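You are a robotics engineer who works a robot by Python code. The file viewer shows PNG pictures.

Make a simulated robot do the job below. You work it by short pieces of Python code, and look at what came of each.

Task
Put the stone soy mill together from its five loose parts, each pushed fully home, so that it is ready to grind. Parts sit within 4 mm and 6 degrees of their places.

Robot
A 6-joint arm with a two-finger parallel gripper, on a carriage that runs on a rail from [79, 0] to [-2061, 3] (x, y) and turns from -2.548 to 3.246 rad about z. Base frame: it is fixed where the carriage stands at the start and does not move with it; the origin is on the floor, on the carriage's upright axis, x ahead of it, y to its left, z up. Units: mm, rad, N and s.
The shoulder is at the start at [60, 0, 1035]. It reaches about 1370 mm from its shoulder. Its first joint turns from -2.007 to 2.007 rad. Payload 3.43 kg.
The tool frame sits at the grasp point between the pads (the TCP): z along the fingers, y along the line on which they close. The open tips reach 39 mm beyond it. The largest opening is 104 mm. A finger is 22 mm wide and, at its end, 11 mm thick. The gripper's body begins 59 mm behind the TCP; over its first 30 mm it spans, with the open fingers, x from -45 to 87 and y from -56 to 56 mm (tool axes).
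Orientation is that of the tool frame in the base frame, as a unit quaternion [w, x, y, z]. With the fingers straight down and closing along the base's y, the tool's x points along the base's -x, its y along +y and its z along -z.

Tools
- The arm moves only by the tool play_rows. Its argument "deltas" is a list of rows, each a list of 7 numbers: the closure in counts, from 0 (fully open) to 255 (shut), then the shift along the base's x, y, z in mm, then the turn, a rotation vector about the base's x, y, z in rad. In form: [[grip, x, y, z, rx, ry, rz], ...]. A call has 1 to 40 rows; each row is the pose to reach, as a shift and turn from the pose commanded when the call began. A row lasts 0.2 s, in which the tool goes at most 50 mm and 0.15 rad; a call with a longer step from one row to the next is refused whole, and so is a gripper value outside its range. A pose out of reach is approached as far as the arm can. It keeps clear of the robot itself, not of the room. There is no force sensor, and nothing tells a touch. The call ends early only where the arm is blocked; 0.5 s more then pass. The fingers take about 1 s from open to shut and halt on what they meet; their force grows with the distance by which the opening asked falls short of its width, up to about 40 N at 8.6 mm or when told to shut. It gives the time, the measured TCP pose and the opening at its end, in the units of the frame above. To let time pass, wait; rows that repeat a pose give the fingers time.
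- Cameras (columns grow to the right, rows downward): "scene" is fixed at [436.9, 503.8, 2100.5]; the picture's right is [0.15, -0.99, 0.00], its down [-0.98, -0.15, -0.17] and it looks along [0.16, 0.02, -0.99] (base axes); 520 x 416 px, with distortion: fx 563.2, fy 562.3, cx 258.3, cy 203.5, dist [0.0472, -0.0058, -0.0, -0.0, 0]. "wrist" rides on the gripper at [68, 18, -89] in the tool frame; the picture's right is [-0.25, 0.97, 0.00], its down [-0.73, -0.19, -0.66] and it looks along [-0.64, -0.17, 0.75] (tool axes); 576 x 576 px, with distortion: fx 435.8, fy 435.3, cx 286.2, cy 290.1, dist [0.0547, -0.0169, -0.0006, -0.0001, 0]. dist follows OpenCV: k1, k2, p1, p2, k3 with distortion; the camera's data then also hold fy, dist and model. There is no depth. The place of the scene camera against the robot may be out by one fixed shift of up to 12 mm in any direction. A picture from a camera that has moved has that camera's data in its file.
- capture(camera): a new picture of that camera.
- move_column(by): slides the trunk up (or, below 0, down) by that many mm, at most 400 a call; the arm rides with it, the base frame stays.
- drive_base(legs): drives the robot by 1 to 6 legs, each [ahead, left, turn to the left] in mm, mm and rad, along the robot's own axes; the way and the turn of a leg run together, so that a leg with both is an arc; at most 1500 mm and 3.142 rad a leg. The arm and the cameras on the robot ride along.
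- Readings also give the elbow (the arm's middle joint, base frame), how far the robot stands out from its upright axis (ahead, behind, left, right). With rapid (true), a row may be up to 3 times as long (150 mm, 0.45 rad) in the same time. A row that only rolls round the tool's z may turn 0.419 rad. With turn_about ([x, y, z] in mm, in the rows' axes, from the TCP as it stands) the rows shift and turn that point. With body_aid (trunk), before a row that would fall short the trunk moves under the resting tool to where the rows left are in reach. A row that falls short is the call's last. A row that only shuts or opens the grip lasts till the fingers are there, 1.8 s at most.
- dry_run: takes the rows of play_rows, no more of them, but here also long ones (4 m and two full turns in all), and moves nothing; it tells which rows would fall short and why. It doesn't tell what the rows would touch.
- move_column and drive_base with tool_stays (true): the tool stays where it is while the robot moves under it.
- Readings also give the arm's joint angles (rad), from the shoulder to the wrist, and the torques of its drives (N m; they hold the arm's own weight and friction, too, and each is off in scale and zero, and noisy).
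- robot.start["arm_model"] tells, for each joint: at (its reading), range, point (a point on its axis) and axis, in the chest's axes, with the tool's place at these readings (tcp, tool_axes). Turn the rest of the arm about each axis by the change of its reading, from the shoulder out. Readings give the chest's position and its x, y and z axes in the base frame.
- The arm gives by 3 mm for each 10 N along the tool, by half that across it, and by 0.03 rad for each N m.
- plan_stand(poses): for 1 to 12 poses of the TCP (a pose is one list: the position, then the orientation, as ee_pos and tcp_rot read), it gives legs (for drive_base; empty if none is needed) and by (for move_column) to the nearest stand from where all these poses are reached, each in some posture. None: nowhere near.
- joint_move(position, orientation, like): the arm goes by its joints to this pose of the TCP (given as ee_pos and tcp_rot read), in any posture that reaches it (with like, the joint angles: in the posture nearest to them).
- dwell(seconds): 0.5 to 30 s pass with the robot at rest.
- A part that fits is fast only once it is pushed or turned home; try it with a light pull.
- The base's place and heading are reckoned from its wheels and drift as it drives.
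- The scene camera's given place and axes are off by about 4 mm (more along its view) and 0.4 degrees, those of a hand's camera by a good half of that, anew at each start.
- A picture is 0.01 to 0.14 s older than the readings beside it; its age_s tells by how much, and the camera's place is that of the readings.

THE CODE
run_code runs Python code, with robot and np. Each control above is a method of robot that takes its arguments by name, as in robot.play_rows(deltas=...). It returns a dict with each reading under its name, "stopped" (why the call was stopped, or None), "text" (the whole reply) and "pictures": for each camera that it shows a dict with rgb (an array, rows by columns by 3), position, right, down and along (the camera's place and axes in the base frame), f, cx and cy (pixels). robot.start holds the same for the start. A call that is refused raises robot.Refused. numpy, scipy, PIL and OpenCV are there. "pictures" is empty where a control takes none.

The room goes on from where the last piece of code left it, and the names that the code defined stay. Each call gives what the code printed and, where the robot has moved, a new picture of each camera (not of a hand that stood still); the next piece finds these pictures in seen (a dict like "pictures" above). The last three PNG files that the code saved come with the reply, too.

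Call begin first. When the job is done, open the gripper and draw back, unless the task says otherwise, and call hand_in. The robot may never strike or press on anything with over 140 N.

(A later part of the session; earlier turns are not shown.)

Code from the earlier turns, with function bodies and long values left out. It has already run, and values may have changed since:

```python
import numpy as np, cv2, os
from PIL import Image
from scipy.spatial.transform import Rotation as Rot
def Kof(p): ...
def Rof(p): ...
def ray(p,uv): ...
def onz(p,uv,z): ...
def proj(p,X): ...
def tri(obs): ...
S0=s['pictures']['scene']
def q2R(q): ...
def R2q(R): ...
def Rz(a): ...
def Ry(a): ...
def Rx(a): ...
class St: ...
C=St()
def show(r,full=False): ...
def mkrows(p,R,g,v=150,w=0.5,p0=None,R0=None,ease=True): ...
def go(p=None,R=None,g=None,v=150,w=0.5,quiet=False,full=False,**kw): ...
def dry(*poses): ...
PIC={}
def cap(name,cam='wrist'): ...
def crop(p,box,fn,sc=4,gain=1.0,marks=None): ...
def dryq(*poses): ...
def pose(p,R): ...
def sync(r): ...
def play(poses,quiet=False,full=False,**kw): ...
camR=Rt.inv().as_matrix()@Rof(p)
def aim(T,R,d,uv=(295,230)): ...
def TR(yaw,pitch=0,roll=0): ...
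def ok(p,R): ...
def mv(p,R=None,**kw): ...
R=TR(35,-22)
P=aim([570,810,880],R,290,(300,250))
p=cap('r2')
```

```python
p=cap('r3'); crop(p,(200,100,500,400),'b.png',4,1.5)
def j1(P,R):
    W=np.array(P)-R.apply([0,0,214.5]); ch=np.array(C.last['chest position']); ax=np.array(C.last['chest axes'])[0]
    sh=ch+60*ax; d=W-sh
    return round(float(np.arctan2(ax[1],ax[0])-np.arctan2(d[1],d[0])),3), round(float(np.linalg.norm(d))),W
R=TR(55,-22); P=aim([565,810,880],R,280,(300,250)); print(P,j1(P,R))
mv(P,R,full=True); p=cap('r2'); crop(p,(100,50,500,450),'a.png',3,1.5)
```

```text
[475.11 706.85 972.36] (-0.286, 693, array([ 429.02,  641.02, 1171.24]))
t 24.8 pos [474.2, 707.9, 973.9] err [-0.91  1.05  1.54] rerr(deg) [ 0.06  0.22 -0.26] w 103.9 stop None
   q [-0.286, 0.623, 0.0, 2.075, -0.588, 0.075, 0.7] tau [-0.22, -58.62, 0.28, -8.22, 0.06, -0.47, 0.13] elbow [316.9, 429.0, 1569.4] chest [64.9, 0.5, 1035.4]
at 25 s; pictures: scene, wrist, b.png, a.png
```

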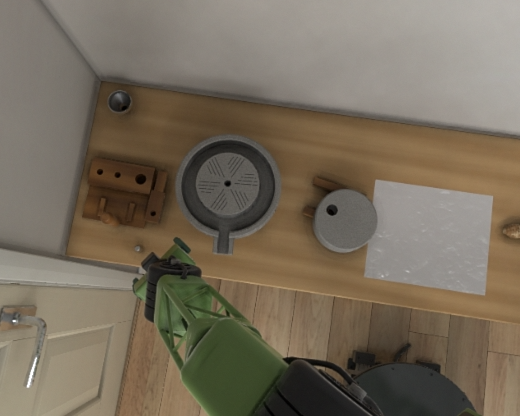

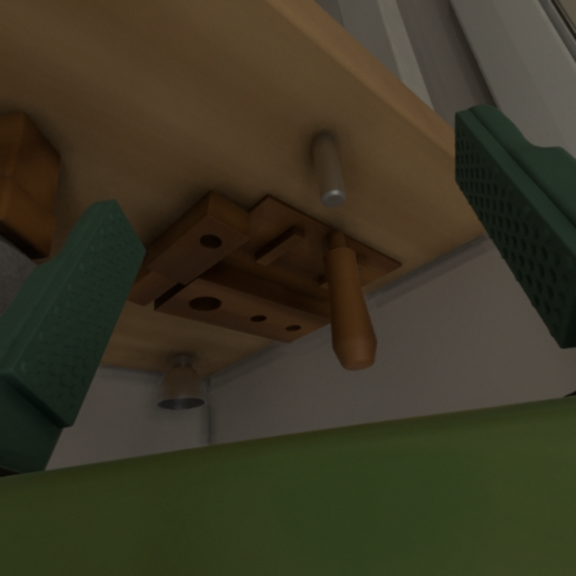

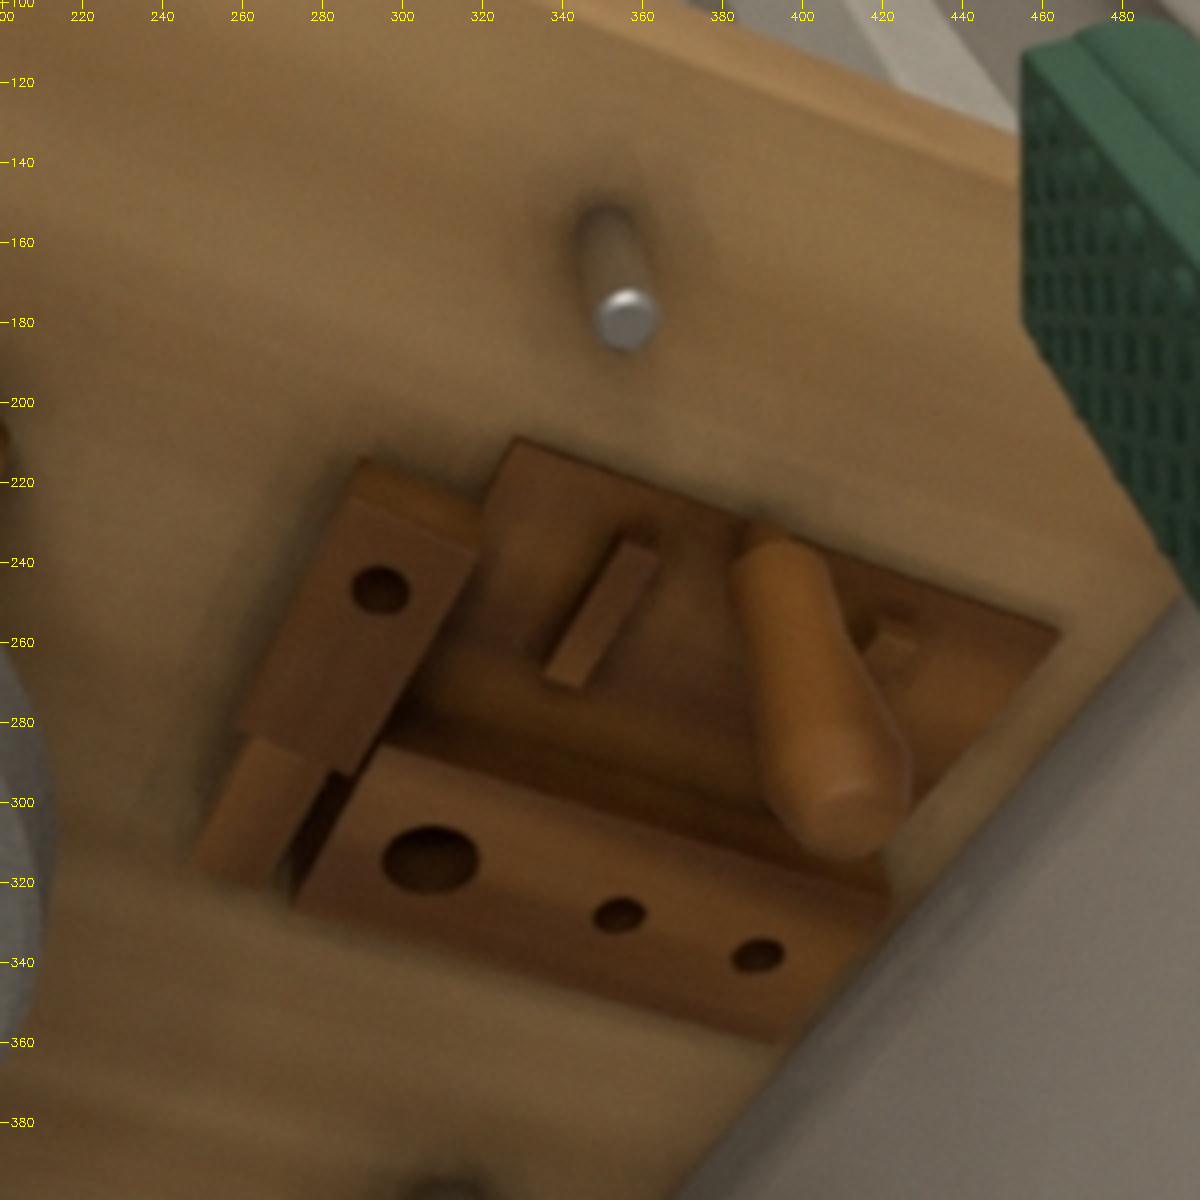

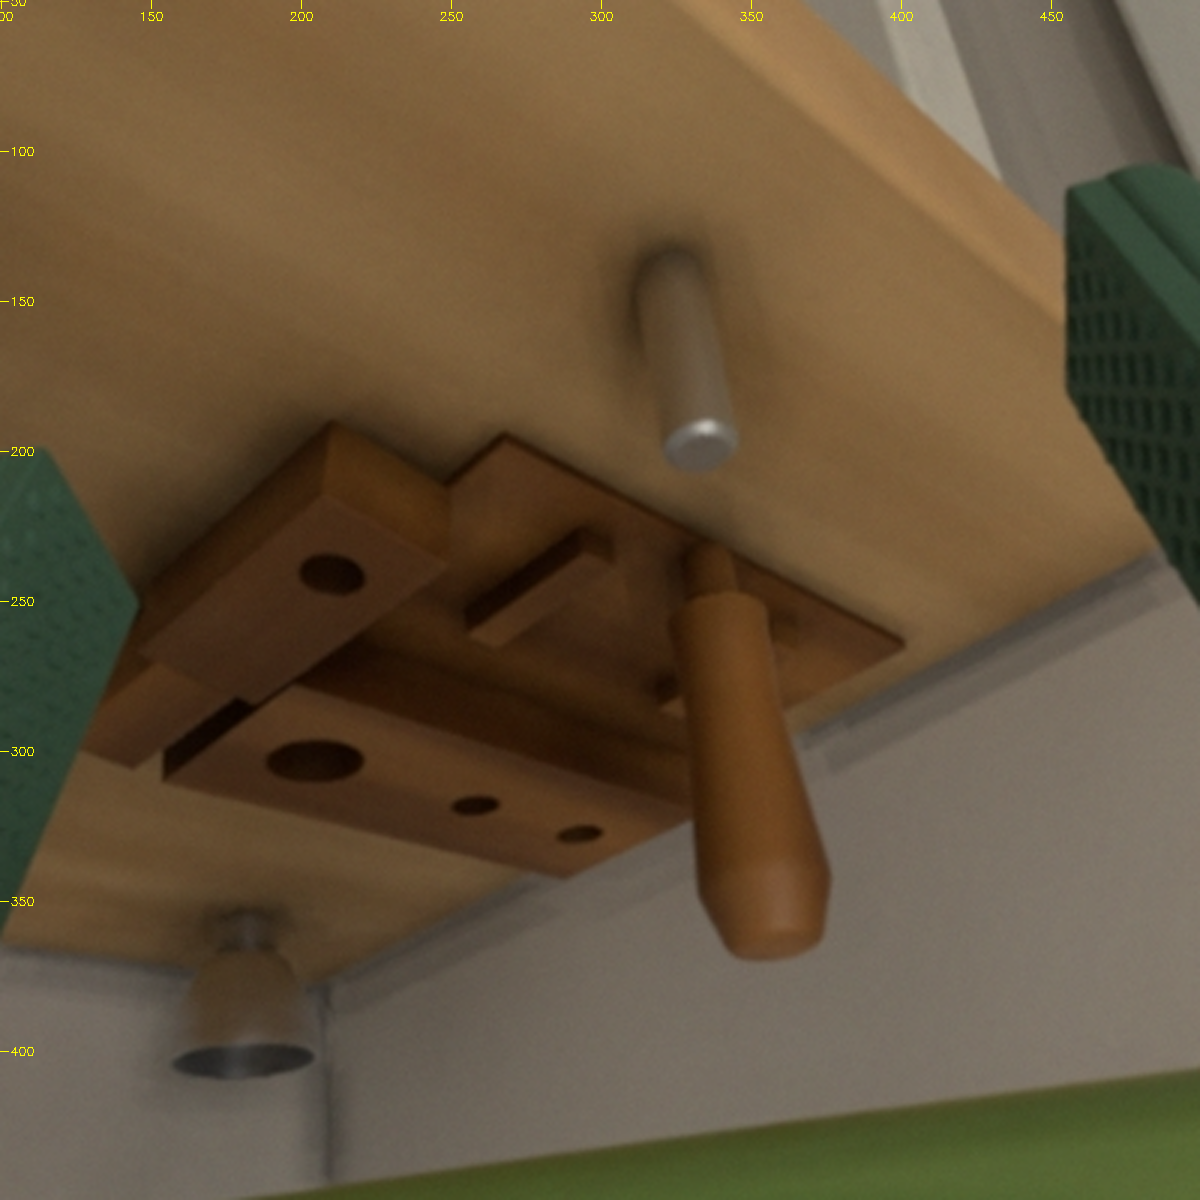

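```python
r1,r2,r3=PIC['r1'],PIC['r2'],PIC['r3']
F={'crankhole':[(243.5,137.3),(294.5,247),(210,241)],'big':[(273,243),(307,314.3),(204.3,303.2)],'h2':[(334.7,262.2),(354.3,328.3),(258,318)],'h3':[(380.8,276.7),(388.7,338.3),(292.5,327.3)],
'pintop':[(297.7,9),(356,179.5),(333.3,198.8)],'pegtop':[(378,145),(411,305),(358,362)],'corner':[(283,92.5),(329,208.5),(268,194.3)],
'crankA':[(232,106),(286,224),(207.5,215)],'crankB':[(271,121),(318.5,237),(248.5,238)],'crankC':[(209,196),(258.5,280.5),(146,267)],'crankD':[(243.5,210),(287,294),(184,284.5)],'tenonE':[(222,259),(268,324),(144,306)]}
for k,v in F.items(): print(k,*tri(list(zip([r1,r3,r2],v))))
print(tri([(r3,(289.5,213.5)),(r2,(210,190.5))]))
print('funnel',tri([(r1,(300.5,425)),(r2,(180.5,403))]), tri([(S0,(119.5,101.5)),(r2,(180.5,403))]))
```

```text
crankhole [586.28 756.98 883.51] [array([-0.1,  0.6]), array([ 0.2, -1. ]), array([-0.3,  0.9])]
big [658.18 797.59 883.44] [array([-0.1,  0.4]), array([ 0.4, -0.7]), array([-0.4,  0.6])]
h2 [659.74 849.97 883.64] [array([-0.2,  0.5]), array([ 0.5, -0.9]), array([-0.6,  0.6])]
h3 [661.37 890.22 883.19] [array([-0.2,  0.4]), array([ 0.6, -0.9]), array([-0.6,  0.6])]
pintop [504.72 773.4  899.81] [array([0.2, 0.1]), array([ 0.3, -0.8]), array([-1. ,  0.9])]
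pegtop [554.46 834.71 957.98] [array([-0.6,  2.2]), array([ 0.9, -3. ]), array([-0.8,  2.3])]
corner [552.8  775.94 862.31] [array([0.7, 0.1]), array([-0.2, -0.7]), array([-0.7,  0.9])]
crankA [569.1  743.98 880.45] [array([-0.8,  0.2]), array([ 1.4, -0.3]), array([-1.2,  0.1])]
crankB [569.93 772.8  884.26] [array([-0.2, -0. ]), array([ 0.6, -0.1]), array([-0.7,  0.1])]
crankC [635.87 740.52 880.83] [array([-0.3,  0.1]), array([ 0.7, -0.1]), array([-0.7,  0.1])]
crankD [637.7  768.96 885.39] [array([-0. ,  0.7]), array([ 0.2, -1.1]), array([-0.4,  0.9])]
tenonE [683.31 762.86 884.42] [array([2. , 0.5]), array([-2.1, -1.4]), array([0.7, 1.7])]
(array([569.61, 746.59, 861.62]), [array([ 0.5, -0.3]), array([-0.8,  0.3])])
funnel (array([813.44, 866.92, 914.41]), [array([-1. ,  0.4]), array([ 0.9, -0.4])]) (array([814.81, 867.56, 914.46]), [array([ 0.3, -0.1]), array([0.8, 0. ])])
at 25 s; pictures: none, as the robot has not moved
```

```python
for k,p in PIC.items():
    Rt=q2R(p['q']); print(k,Rt.inv().apply(p['position']-p['tcp']), np.degrees(Rot.from_matrix(Rt.inv().as_matrix()@Rof(p)@camR.T).as_rotvec()))
def oncyl(p,uv,c,r):
    d=ray(p,uv);o=np.array(p['position']); a=d[:2]@d[:2]; oc=o[:2]-c[:2]; b=oc@d[:2]; cc=oc@oc-r*r
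    t=(-b-np.sqrt(b*b-a*cc))/a; return o+t*d
v1=PIC['v1']
cs=np.array([623,344.,936])
for uv in [(435,43),(443,47),(432,80),(424,75)]: print(oncyl(v1,uv,cs,65))
crop(v1,(390,0,576,186),'a.png',5,1.5)
mv([470,690,1100],TR(45,0)); mv([580,450,1120],TR(35,15))
R=TR(32,28); P=aim([641,376,936],R,165,(295,150)); print(P,j1(P,R))
mv(P,R,full=True); p=cap('s2')
```

```text
v1 [ 68.6   17.44 -89.77] [-0.08  0.05 -0.05]
v2 [ 69.21  18.52 -90.25] [-0.  0.  0.]
s1 [ 68.9   17.07 -88.94] [-0.15  0.03  0.17]
m1 [ 69.75  16.92 -89.44] [-0.05 -0.05 -0.06]
r1 [ 68.05  16.28 -87.87] [ 0.13  0.   -0.04]
r3 [ 67.52  16.14 -90.68] [-0.03  0.05  0.1 ]
r2 [ 68.91  17.45 -91.04] [-0.04  0.   -0.18]
[586.58 290.16 911.25]
[585.36 291.01 928.84]
[602.07 282.46 933.76]
[604.39 281.72 913.23]
t 26.5 pos [469.6, 690.0, 1101.6] err [-0.4  0.   1.6] rerr(deg) [ 0.15 -0.06  0.03] w 103.9 stop None
t 29.0 pos [578.7, 448.8, 1123.1] err [-1.3 -1.2  3.1] rerr(deg) [ 0.09 -0.15  0.08] w 103.9 stop None
[672.11 389.47 987.6 ] (0.24, 777, array([ 757.51,  442.83, 1176.99]))
t 30.8 pos [672.3, 390.5, 988.8] err [0.19 1.03 1.2 ] rerr(deg) [ 0.21  0.22 -0.25] w 103.9 stop None
   q [0.241, 0.689, 0.0, 1.876, 0.002, 1.068, -0.007] tau [0.84, -61.51, -0.69, -8.84, -0.04, 0.71, 0.17] elbow [509.7, 289.9, 1538.9] chest [64.7, 0.4, 1035.4]
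at 31 s; pictures: scene, wrist, a.png
```

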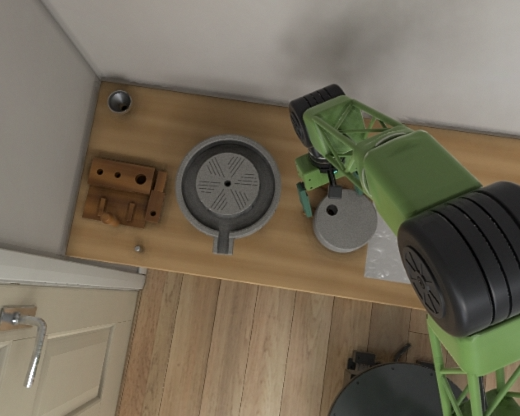

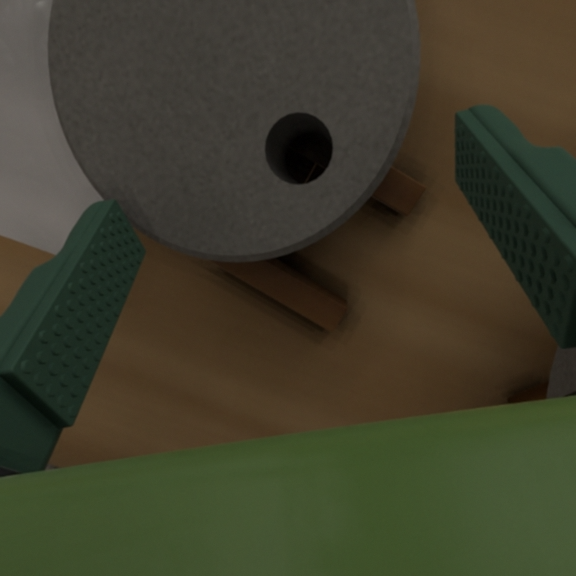

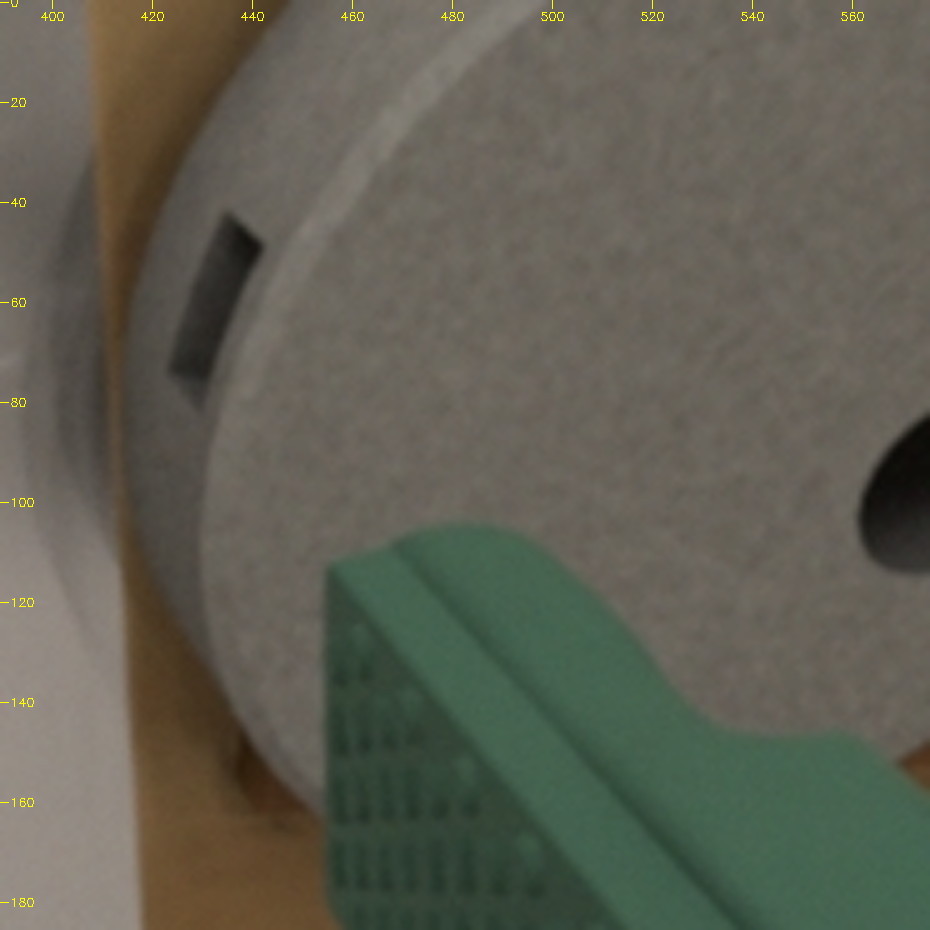

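```python
from scipy.optimize import least_squares
from scipy.ndimage import map_coordinates, gaussian_filter
def gray(p,sig=0.7): return gaussian_filter(p['rgb'].astype(float),(sig,sig,0))
def circ(c,r,ang,n=(0,0,1)):
    n=np.array(n,float); n/=np.linalg.norm(n); u=np.array([1.,0,0]) if abs(n[0])<0.9 else np.array([0,1.,0]); u=u-n*(u@n); u/=np.linalg.norm(u); v=np.cross(n,u)
    return np.array(c)+r*(np.cos(ang)[:,None]*u+np.sin(ang)[:,None]*v)
def green(p):
    a=p['rgb'].astype(float); m=(a[...,1]>a[...,0]*1.18)&(a[...,1]>25)
    return cv2.dilate(m.astype(np.uint8),np.ones((9,9)))>0
def edges(p,c,r,n=(0,0,1),win=4,N=90,sign=0,thr=1.5,arc=None,color=False):
    ang=np.linspace(0,2*np.pi,N,endpoint=False) if arc is None else np.radians(np.linspace(arc[0],arc[1],N))
    a=proj(p,circ(c,r,ang,n)); t=proj(p,circ(c,r,ang+1e-3,n))-a; t/=np.linalg.norm(t,axis=1)[:,None]
    nn=np.c_[t[:,1],-t[:,0]]; b=proj(p,circ(c,r+0.1,ang,n))-a; nn*=np.sign((nn*b).sum(1))[:,None]
    G=gray(p); g=G.mean(2) if not color else (G[...,0]-G[...,2]); M=green(p); H,Wd=g.shape
    ss=np.arange(-win,win+.01,0.25); out=[]
    for ai,ni,ti in zip(a,nn,t):
        if not(win+2<ai[0]<Wd-win-2 and win+2<ai[1]<H-win-2) or M[int(ai[1]),int(ai[0])]: continue
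        pr=0
        for k in (-1,0,1):
            q=ai+ss[:,None]*ni+k*ti; pr=pr+map_coordinates(g,[q[:,1],q[:,0]],order=3 if False else 1)/3
        d=np.gradient(gaussian_filter(pr,2),0.25); d=np.abs(d) if sign==0 else d*sign
        i=np.argmax(d)
        if 0<i<len(ss)-1 and d[i]>thr:
            o=0.5*(d[i-1]-d[i+1])/(d[i-1]-2*d[i]+d[i+1]); out.append(ai+(ss[i]+0.25*o)*ni)
    return np.array(out).reshape(-1,2)
def fitcirc(ps,c,r,fixz=False,fixr=False,iters=(5,3,2),verbose=True,**kw):
    c=np.array(c,float)
    for w in iters:
        E=[edges(p,c,r,win=w,**kw) for p in ps]
        def un(x): return np.array([x[0],x[1],c[2] if fixz else x[2]]),(r if fixr else x[3])
        def res(x):
            cc,rr=un(x); return np.concatenate([np.linalg.norm(onz(p,e,cc[2])[:,:2]-cc[:2],axis=1)-rr for p,e in zip(ps,E) if len(e)])
        so=least_squares(res,[*c,r],loss='soft_l1',f_scale=0.2); c,r=un(so.x)
    if verbose: print('c',c,'D %.2f'%(2*r),'n',[len(e) for e in E],'mad %.2f'%np.median(np.abs(so.fun)))
    return c,r,E
s1,s2,v2,m1=PIC['s1'],PIC['s2'],PIC['v2'],PIC['m1']
for p in (s1,s2): c,r_,E=fitcirc([p],onz(p,(320,250) if p is s1 else (299,148),936),12,fixz=True,sign=1)
c,r_,E=fitcirc([s1,s2,v2],[641,376,936],12,sign=1)
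c2,r2_,E2=fitcirc([s1],[623,344,c[2]],65,fixz=True,color=True,thr=0.5,arc=(-10,260))
c2,r2_,E2=fitcirc([s2],c2,65,fixz=True,color=True,thr=0.5)
crop(s2,(230,80,370,220),'a.png',7,2.0,E[1])
crop(s2,(0,180,200,480),'b.png',4,2.0); crop(s2,(400,80,576,380),'c.png',4,2.0)
```

```text
c [640.93 375.77 936.  ] D 23.69 n [90] mad 0.02
c [640.42 375.81 936.  ] D 24.03 n [90] mad 0.02
c [640.61 376.   936.56] D 23.77 n [90, 90, 90] mad 0.24
c [625.45 343.71 936.56] D 129.96 n [85] mad 0.05
c [626.23 344.78 936.56] D 129.09 n [36] mad 0.05
at 31 s; pictures: a.png, b.png, c.png
```

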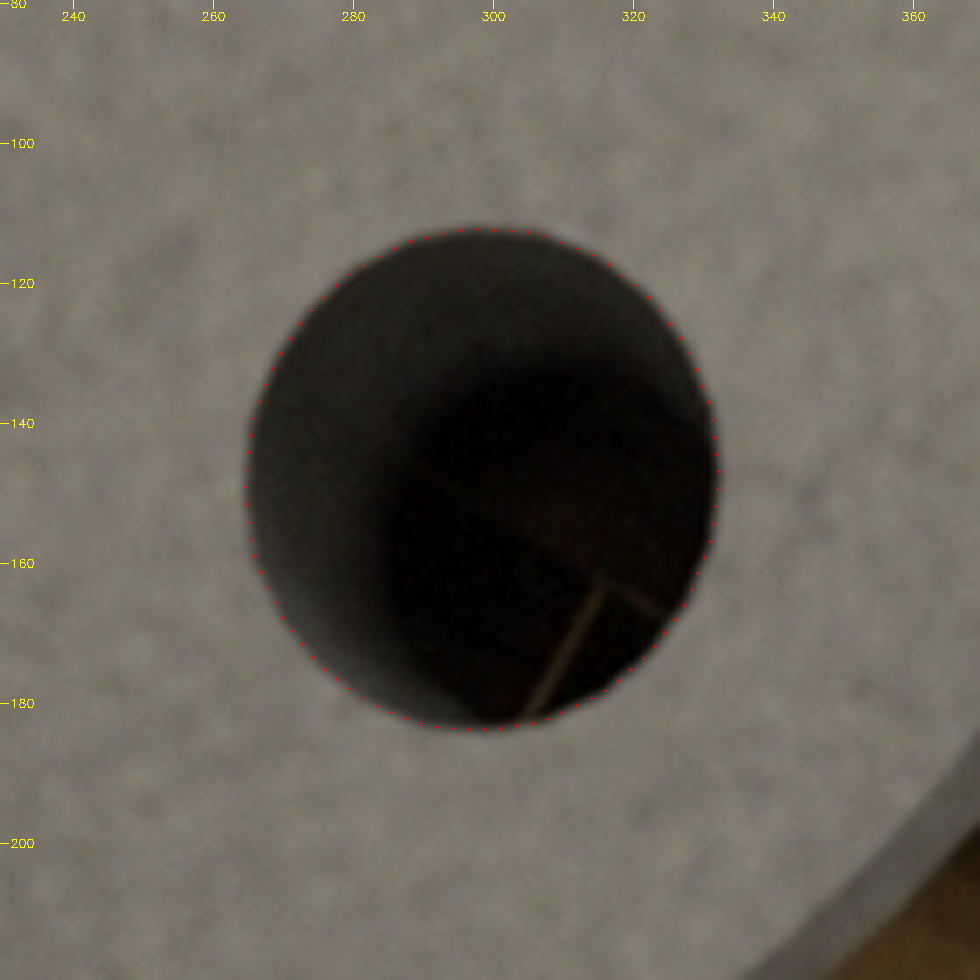

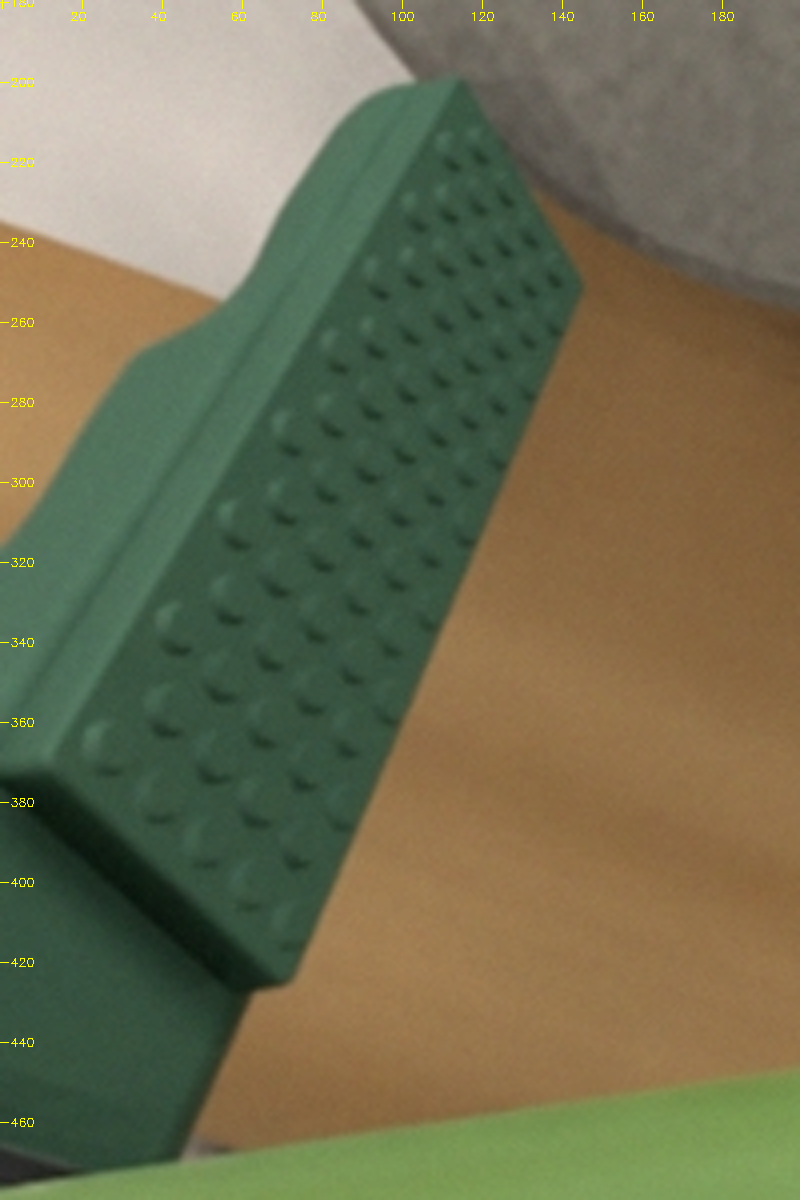

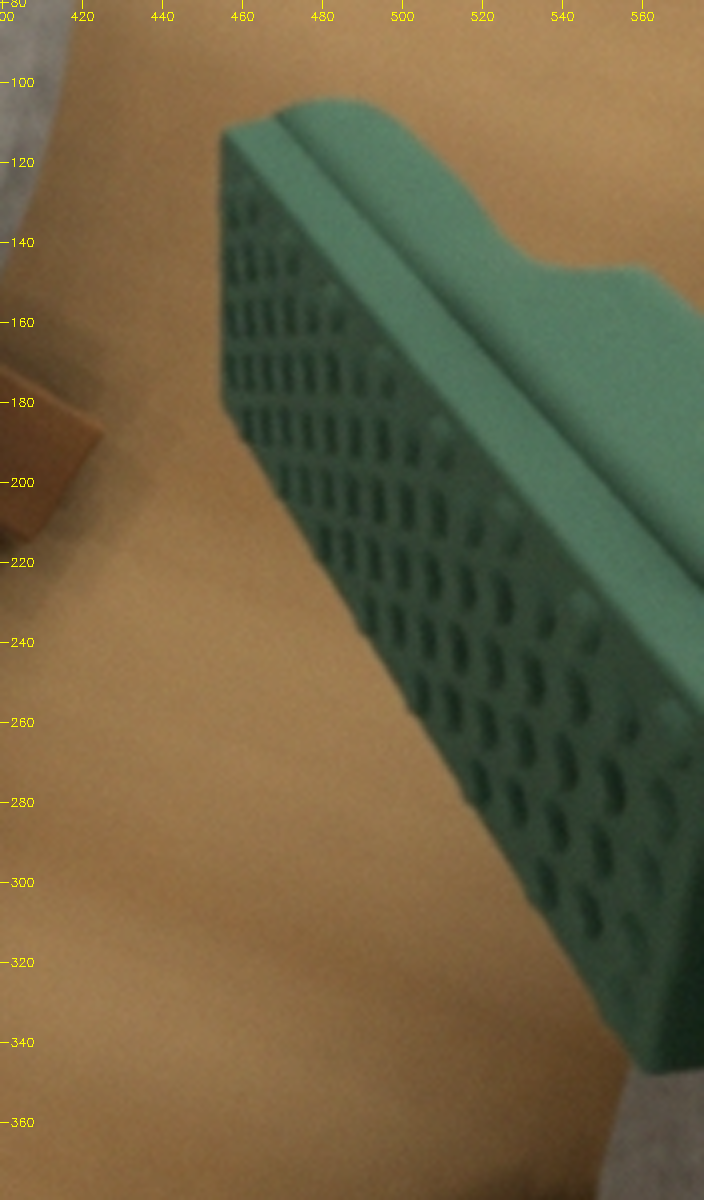

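```python
cts=[];Rs=[]
for k,p in PIC.items():
    Rt=q2R(p['q']); cts.append(Rt.inv().apply(p['position']-p['tcp'])); Rs.append(Rot.from_matrix(Rt.inv().as_matrix()@Rof(p)))
camt=np.mean(cts,0); camR=Rot.concatenate(Rs).mean().as_matrix(); print(camt,np.std(cts,0)); print(np.round(camR,4).tolist())
TC=dict(PIC['s2']); TC['position']=camt; TC['right'],TC['down'],TC['along']=camR.T
def onpl(p,uv,ax,val):
    d=ray(p,uv);o=np.array(p['position']); return o+d*(val-o[ax])/d[ax]
print('left pad'); 
for uv in [(115,199),(145,251),(13,371),(72,425)]: print(uv,onpl(TC,uv,1,-52))
print('right pad')
for uv in [(454.5,112.5),(454.5,179.5),(562,347.5)]: print(uv,onpl(TC,uv,1,52))
print('right side')
for uv in [(454.5,112.5),(467,109),(475,105.5),(485,104),(495,107),(515,126),(528,142),(540,146.5),(559,146),(575,158)]: print(uv,onpl(TC,uv,0,11))
print('left side')
for uv in [(115,199),(103,201),(93,203.5),(85,211),(62,248),(55,255),(33,268),(0,317)]: print(uv,onpl(TC,uv,0,11))
```

```text
[ 68.76  17.03 -89.45] [0.66 0.73 1.18]
[[-0.2532, -0.7292, -0.6357], [0.9674, -0.191, -0.1662], [-0.0002, -0.6571, 0.7538]]
left pad
(115, 199) [ 15.73 -52.    32.73]
(145, 251) [ -4.52 -52.    32.29]
(13, 371) [ 15.58 -52.   -34.46]
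(72, 425) [ -4.58 -52.   -34.29]
right pad
(454.5, 112.5) [13.6  52.   38.38]
(454.5, 179.5) [-7.65 52.   38.39]
(562, 347.5) [ -6.95  52.   -32.41]
right side
(454.5, 112.5) [11.   53.65 44.4 ]
(467, 109) [11.   57.21 44.54]
(475, 105.5) [11.   59.74 45.5 ]
(485, 104) [11.   62.28 44.71]
(495, 107) [11.   63.77 40.95]
(515, 126) [11.   63.85 26.46]
(528, 142) [11.   63.19 16.5 ]
(540, 146.5) [11.   64.49 12.99]
(559, 146) [11.   67.81 11.14]
(575, 158) [11.   68.17  4.41]
left side
(115, 199) [ 11.   -58.16  43.63]
(103, 201) [ 11.   -62.87  44.32]
(93, 203.5) [ 11.   -66.61  44.23]
(85, 211) [ 11.   -67.96  39.84]
(62, 248) [ 11.   -67.29  18.3 ]
(55, 255) [ 11.   -68.18  15.08]
(33, 268) [ 11.   -73.13  10.48]
(0, 317) [ 11.   -72.42  -9.69]
at 31 s; pictures: none, as the robot has not moved
```

```python
def cap(name,cam='wrist'):
    r=robot.capture(camera=cam); p=dict(r['pictures'][cam]); L=C.last
    p['tcp']=np.array(L['ee_pos']); p['q']=L['tcp_rot']; p['cp']=C.p.copy(); p['cR']=C.R; p['w']=L['width']; p['j']=L['joint angles']; PIC[name]=p; return p
def grip(g,quiet=False):
    r=play([(C.p,C.R,g)],quiet=True); r=play([(C.p,C.R,g)]*2,quiet=quiet); return r
mv([600,400,1100],TR(32,5))
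for g in [0,50,100,150,200,255]:
    grip(g); p=cap('g%d'%g)
Image.fromarray(np.vstack([np.hstack([PIC['g%d'%g]['rgb'] for g in gg]) for gg in ([0,50,100],[150,200,255])])).save('a.png')
grip(0)
```

```text
t 32.5 pos [599.4, 400.6, 1101.0] err [-0.6  0.6  1. ] rerr(deg) [-0.01  0.   -0.17] w 103.9 stop None
t 33.2 pos [599.2, 400.7, 1101.0] err [-0.8  0.7  1. ] rerr(deg) [-0.01  0.   -0.17] w 103.9 stop None
t 34.3 pos [599.3, 400.7, 1101.0] err [-0.7  0.7  1. ] rerr(deg) [-0.01  0.   -0.17] w 83.9 stop None
t 35.4 pos [599.3, 400.7, 1101.0] err [-0.7  0.7  1. ] rerr(deg) [-0.01  0.   -0.17] w 63.0 stop None
t 36.5 pos [599.3, 400.7, 1101.0] err [-0.7  0.7  1. ] rerr(deg) [-0.01  0.   -0.17] w 42.8 stop None
t 37.6 pos [599.3, 400.7, 1101.0] err [-0.7  0.7  1. ] rerr(deg) [-0.01  0.   -0.17] w 22.0 stop None
t 38.7 pos [599.3, 400.7, 1101.0] err [-0.7  0.7  1. ] rerr(deg) [-0.01  0.   -0.17] w 0.1 stop None
t 40.4 pos [599.3, 400.7, 1101.0] err [-0.7  0.7  1. ] rerr(deg) [-0.01  0.   -0.17] w 103.8 stop None
at 40 s; pictures: scene, wrist, a.png
```

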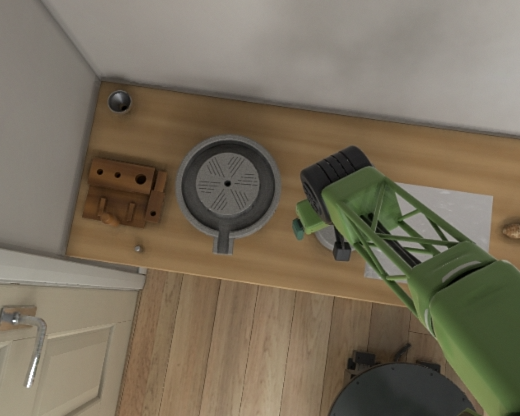

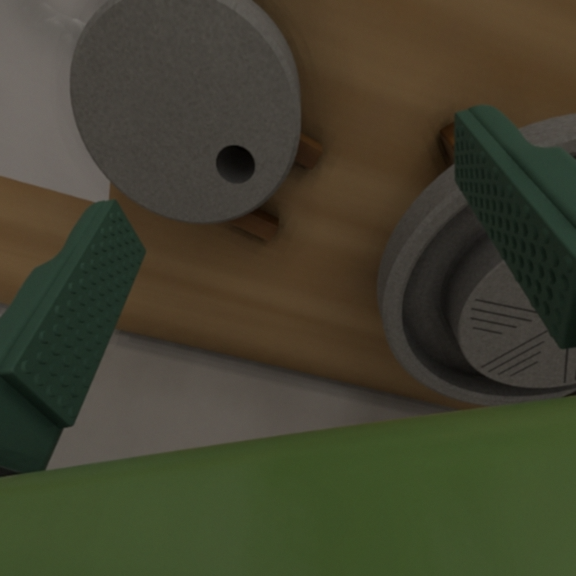

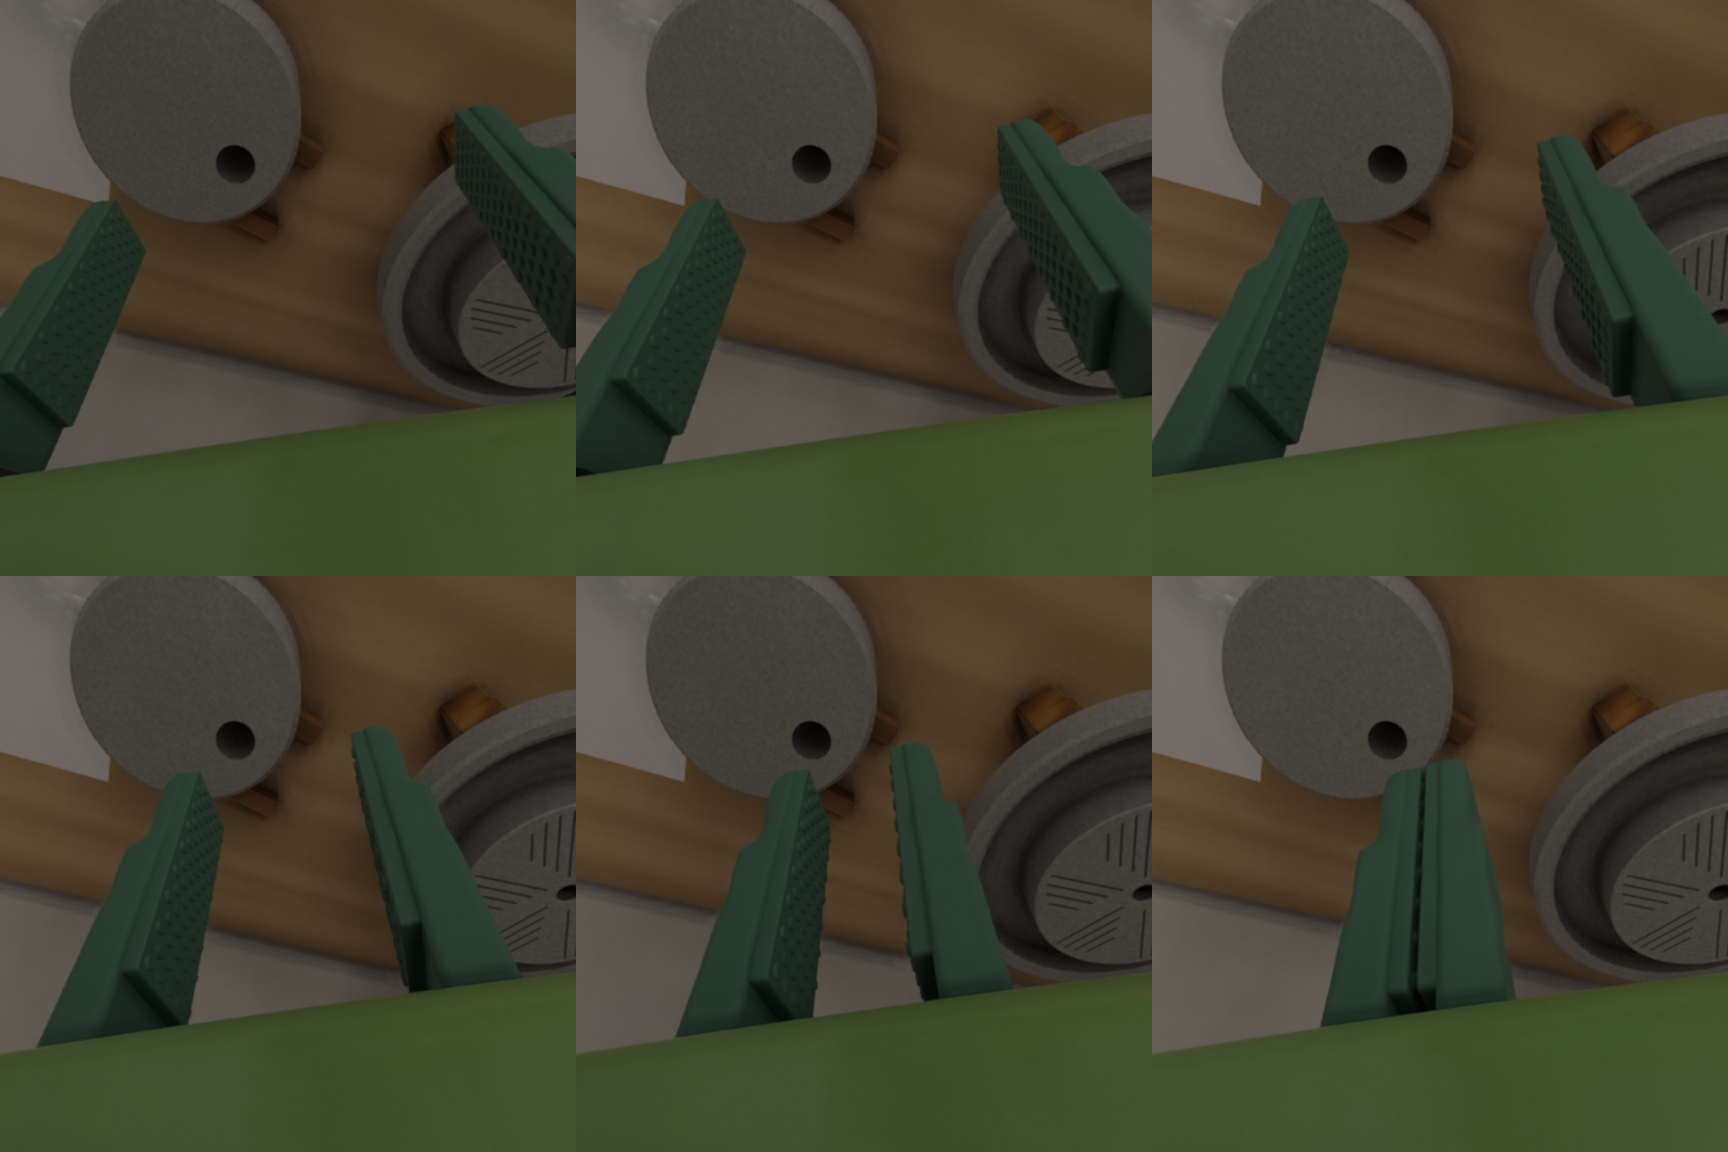

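```python
def tile(items,fn,sc=6,half=24,gain=2.2,cols=6):
    T=[]
    for p,uv in items:
        x,y=int(uv[0]),int(uv[1]); x=min(max(x,half),576-half); y=min(max(y,half),576-half)
        T.append(crop(p,(x-half,y-half,x+half,y+half),None,sc,gain,marks=uv if len(uv)==3 and False else None))
    while len(T)%cols: T.append(np.zeros_like(T[0]))
    Image.fromarray(np.vstack([np.hstack(T[i:i+cols]) for i in range(0,len(T),cols)])).save(fn)
G={g:PIC['g%d'%g] for g in [0,50,100,150,200,255]}
LA={0:(115,199),50:(141,198),100:(170,197),150:(199,196),200:(231,194),255:(270,193)}
LB={0:(145,251),50:(170,251),100:(196,252),150:(223,252),200:(253,253)}
LC={0:(13,371),50:(50,377),100:(92,385),150:(137,392),200:(189,402),255:(259,414)}
RA={0:(454,112),50:(421,128),100:(386,144),150:(352,158),200:(315,171),255:(277,188)}
tile([(G[g],LA[g]) for g in LA]+[(G[g],RA[g]) for g in RA]+[(G[g],LC[g]) for g in LC]+[(G[g],LB[g]) for g in LB],'a.png',sc=6,half=22)
```

```text
at 40 s; pictures: a.png
```

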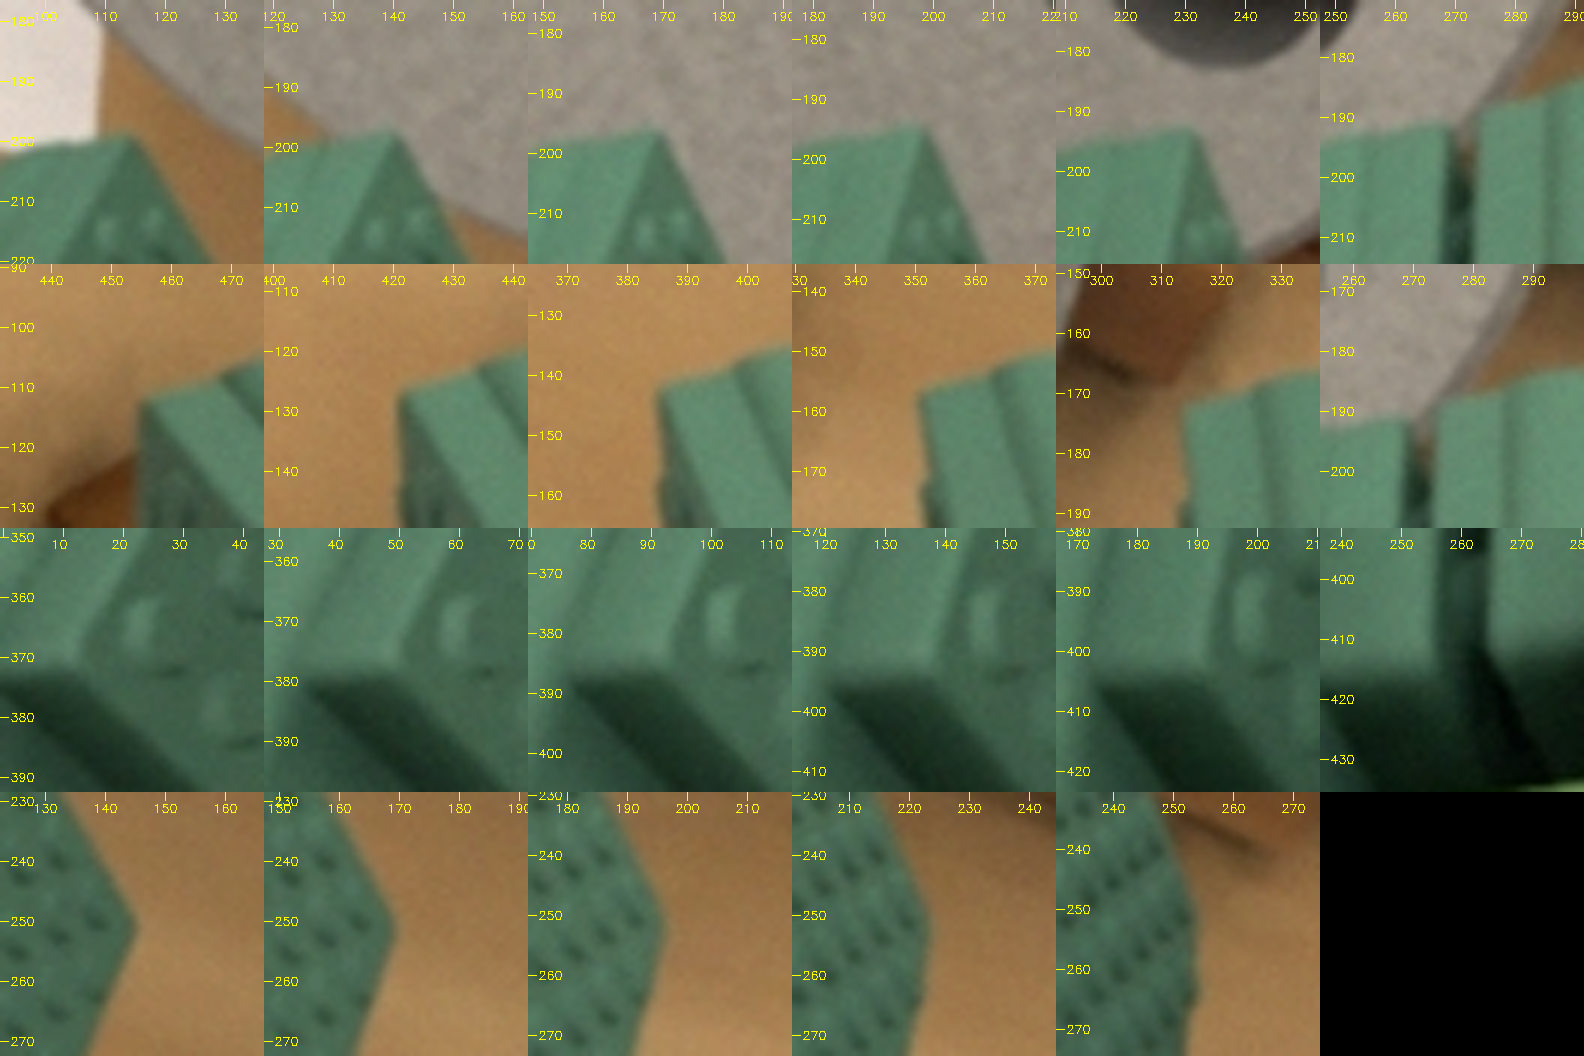

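```python
LA={0:(113.6,198.3),50:(140.3,197.1),100:(169.2,195.6),150:(198.6,194.2),200:(231.4,192.6),255:(269.2,190.7)}
RA={0:(454.6,111.5),50:(421.0,126.8),100:(385.0,142.2),150:(350.5,157.0),200:(313.7,172.0),255:(274.3,188.8)}
LC={0:(12.8,372.3),50:(50,378.8),100:(92.3,386.0),150:(137.7,394),200:(191.3,403.5),255:(255.7,415)}
LB={0:(145.6,251),50:(169.9,251.5),100:(196.7,252),150:(223.9,252.3)}
RB={0:(454.5,179.5)}; LD={0:(72,426)}; RD_={0:(562,348)}; RC={255:(264.8,413.5)}
def mkcam(t,Rm):
    T=dict(PIC['s2']); T['position']=np.array(t); T['right'],T['down'],T['along']=Rm.T; return T
def model(x):
    t=camt+x[:3]; Rm=Rot.from_rotvec(x[3:6]).as_matrix()@camR; a,dl,zb,k=x[6:10]; T=mkcam(t,Rm); res=[]
    for D,sx,sy,tip in [(LA,1,-1,1),(RA,1,1,1),(LC,1,-1,0),(LB,-1,-1,1),(RB,-1,1,1),(LD,-1,-1,0),(RD_,-1,1,0),(RC,1,1,0)]:
        for g,uv in D.items():
            w=G[g]['w']; X=[sx*a/2,sy*(w/2+dl),(39 if tip else zb)-k*(104-w)/2]
            res.append(proj(T,X)-uv)
    return np.concatenate(res)
so=least_squares(model,[0,0,0,0,0,0,21,0.7,-33,0.25],loss='soft_l1',f_scale=0.5)
print(so.x[:3],np.degrees(so.x[3:6]),so.x[6:]); print(so.fun.reshape(-1,2).T)
J=so.jac; cov=np.linalg.inv(J.T@J)*0.3**2; sd=np.sqrt(np.diag(cov)); print('sd',sd[:3],np.degrees(sd[3:6]),sd[6:])
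FX=so.x.copy(); TF=mkcam(camt+FX[:3],Rot.from_rotvec(FX[3:6]).as_matrix()@camR)
print('right side')
for uv in [(454.5,112.5),(467,109),(475,105.5),(485,104),(495,107),(515,126),(528,142),(540,146.5),(559,146),(575,158)]: print(uv,onpl(TF,uv,0,FX[6]/2))
print('left side')
for uv in [(115,199),(103,201),(93,203.5),(85,211),(62,248),(55,255),(33,268),(0,317)]: print(uv,onpl(TF,uv,0,FX[6]/2))
```

```text
[-3.86  1.33  3.13] [-0.07 -0.14  0.23] [ 21.16   0.74 -30.19   0.37]
[[ 0.76 -0.02 -0.12  0.16  0.06 -0.65  0.22 -0.19 -0.06 -0.62 -0.38 -0.08 -1.11 -0.89 -0.08  0.77  0.42 -0.28 -0.09 -0.07  0.02  0.38  0.52  0.34
  -0.14  0.76]
 [ 0.46  0.4   0.46  0.34  0.2   0.07 -0.09 -0.58 -0.4  -0.05  0.67  0.59 -0.53 -0.55 -0.23 -0.08 -0.05  0.1  -0.22 -0.44 -0.64 -0.65 -0.13  1.29
   0.89  0.02]]
sd [0.13 0.1  0.21] [0.04 0.07 0.04] [0.07 0.04 0.13 0.  ]
right side
(454.5, 112.5) [10.58 52.43 38.34]
(467, 109) [10.58 55.75 38.44]
(475, 105.5) [10.58 58.1  39.3 ]
(485, 104) [10.58 60.46 38.55]
(495, 107) [10.58 61.85 35.04]
(515, 126) [10.58 61.93 21.6 ]
(528, 142) [10.58 61.33 12.37]
(540, 146.5) [10.58 62.54  9.09]
(559, 146) [10.58 65.63  7.35]
(575, 158) [10.58 65.97  1.09]
left side
(115, 199) [ 10.58 -52.37  38.69]
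(103, 201) [ 10.58 -56.82  39.38]
(93, 203.5) [ 10.58 -60.36  39.33]
(85, 211) [ 10.58 -61.66  35.24]
(62, 248) [ 10.58 -61.12  15.07]
(55, 255) [ 10.58 -61.98  12.07]
(33, 268) [ 10.58 -66.69   7.79]
(0, 317) [ 10.58 -66.11 -11.15]
at 40 s; pictures: none, as the robot has not moved
```

```python
def tipmin(P,R,w=104):
    zt=39-0.37*(104-w)/2
    pts=[[sx*11,sy*(w/2+11),zt] for sx in(-1,1) for sy in (-1,1)]+[[x,y,-59] for x in(-45,87) for y in(-56,56)]+[[90,30,-89]]
    return (np.array(P)+R.apply(pts))[:,2].min()
M0=np.array([657,600,978.])
views=[(46,15,0,200),(46,0,0,220),(0,10,0,200),(-40,10,0,210),(-85,10,0,210),(-60,25,0,190),(10,28,10,190),(46,28,-12,190),(90,15,0,200),(130,10,0,210),(165,5,0,210),(110,0,0,220),(70,-12,0,240),(20,-12,0,240)]
mv([620,520,1100],TR(40,10))
CAL=[]
for i,(yw,pt,rl,d) in enumerate(views):
    R=TR(yw,pt,rl); P=aim(M0,R,d,(290,200))
    if tipmin(P,R)<1010: P[2]+=1010-tipmin(P,R)
    if ok(P,R) is not True: print('skip',i,ok(P,R)); continue
    mv(P,R,w=0.6); cap('c%d'%i); CAL.append('c%d'%i)
T=[cv2.resize(PIC[k]['rgb'],(288,288)) for k in CAL]
while len(T)%5: T.append(T[0]*0)
Image.fromarray(np.vstack([np.hstack(T[i:i+5]) for i in range(0,len(T),5)])).save('a.png')
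```

```text
t 42.0 pos [619.0, 520.3, 1101.8] err [-1.   0.3  1.8] rerr(deg) [-0.03  0.   -0.07] w 103.8 stop None
t 43.5 pos [647.1, 602.0, 1069.7] err [-2.89  0.44  2.89] rerr(deg) [-0.18  0.16  0.09] w 103.8 stop None
t 44.6 pos [625.6, 579.6, 1081.5] err [-0.22 -0.27  1.26] rerr(deg) [0.06 0.15 0.01] w 103.8 stop None
t 46.6 pos [644.6, 605.9, 1066.9] err [-0.93 -0.23  0.75] rerr(deg) [ 0.01 -0.02  0.11] w 103.8 stop None
t 48.5 pos [651.2, 614.0, 1077.0] err [ 0.74 -1.    1.44] rerr(deg) [-0.09  0.04 -0.03] w 103.8 stop None
t 50.5 pos [662.6, 616.4, 1075.9] err [-0.38  1.16  0.34] rerr(deg) [-0.17 -0.04  0.04] w 103.8 stop None
t 52.2 pos [667.3, 591.0, 1058.1] err [-0.19 -0.77  1.9 ] rerr(deg) [ 0.12 -0.37 -0.2 ] w 103.8 stop None
t 54.9 pos [673.2, 593.6, 1060.4] err [-1.31 -1.04  1.66] rerr(deg) [ 0.06 -0.15 -0.17] w 103.8 stop None
t 57.1 pos [651.4, 625.4, 1062.6] err [-1.26  0.11  2.19] rerr(deg) [0.04 0.3  0.01] w 103.8 stop None
t 59.1 pos [650.8, 597.7, 1068.7] err [-0.07  1.45  1.89] rerr(deg) [-0.03  0.24 -0.03] w 103.8 stop None
t 60.9 pos [659.7, 583.4, 1077.7] err [-1.14 -0.69  2.14] rerr(deg) [-0.23  0.11  0.09] w 103.8 stop None
t 62.6 pos [676.5, 586.8, 1074.4] err [-0.93 -0.18  0.49] rerr(deg) [-0.03  0.03 -0.08] w 103.8 stop None
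t 65.1 pos [660.1, 561.8, 1082.5] err [-1.33 -1.35  2.26] rerr(deg) [0.07 0.09 0.2 ] w 103.8 stop None
t 67.0 pos [623.4, 538.2, 1087.7] err [ 0.31 -0.11  2.14] rerr(deg) [-0.03  0.07 -0.06] w 103.8 stop None
t 69.4 pos [586.5, 586.0, 1085.8] err [-1.45 -0.32  0.24] rerr(deg) [0.3  0.16 0.08] w 103.8 stop None
at 69 s; pictures: scene, wrist, a.png
```

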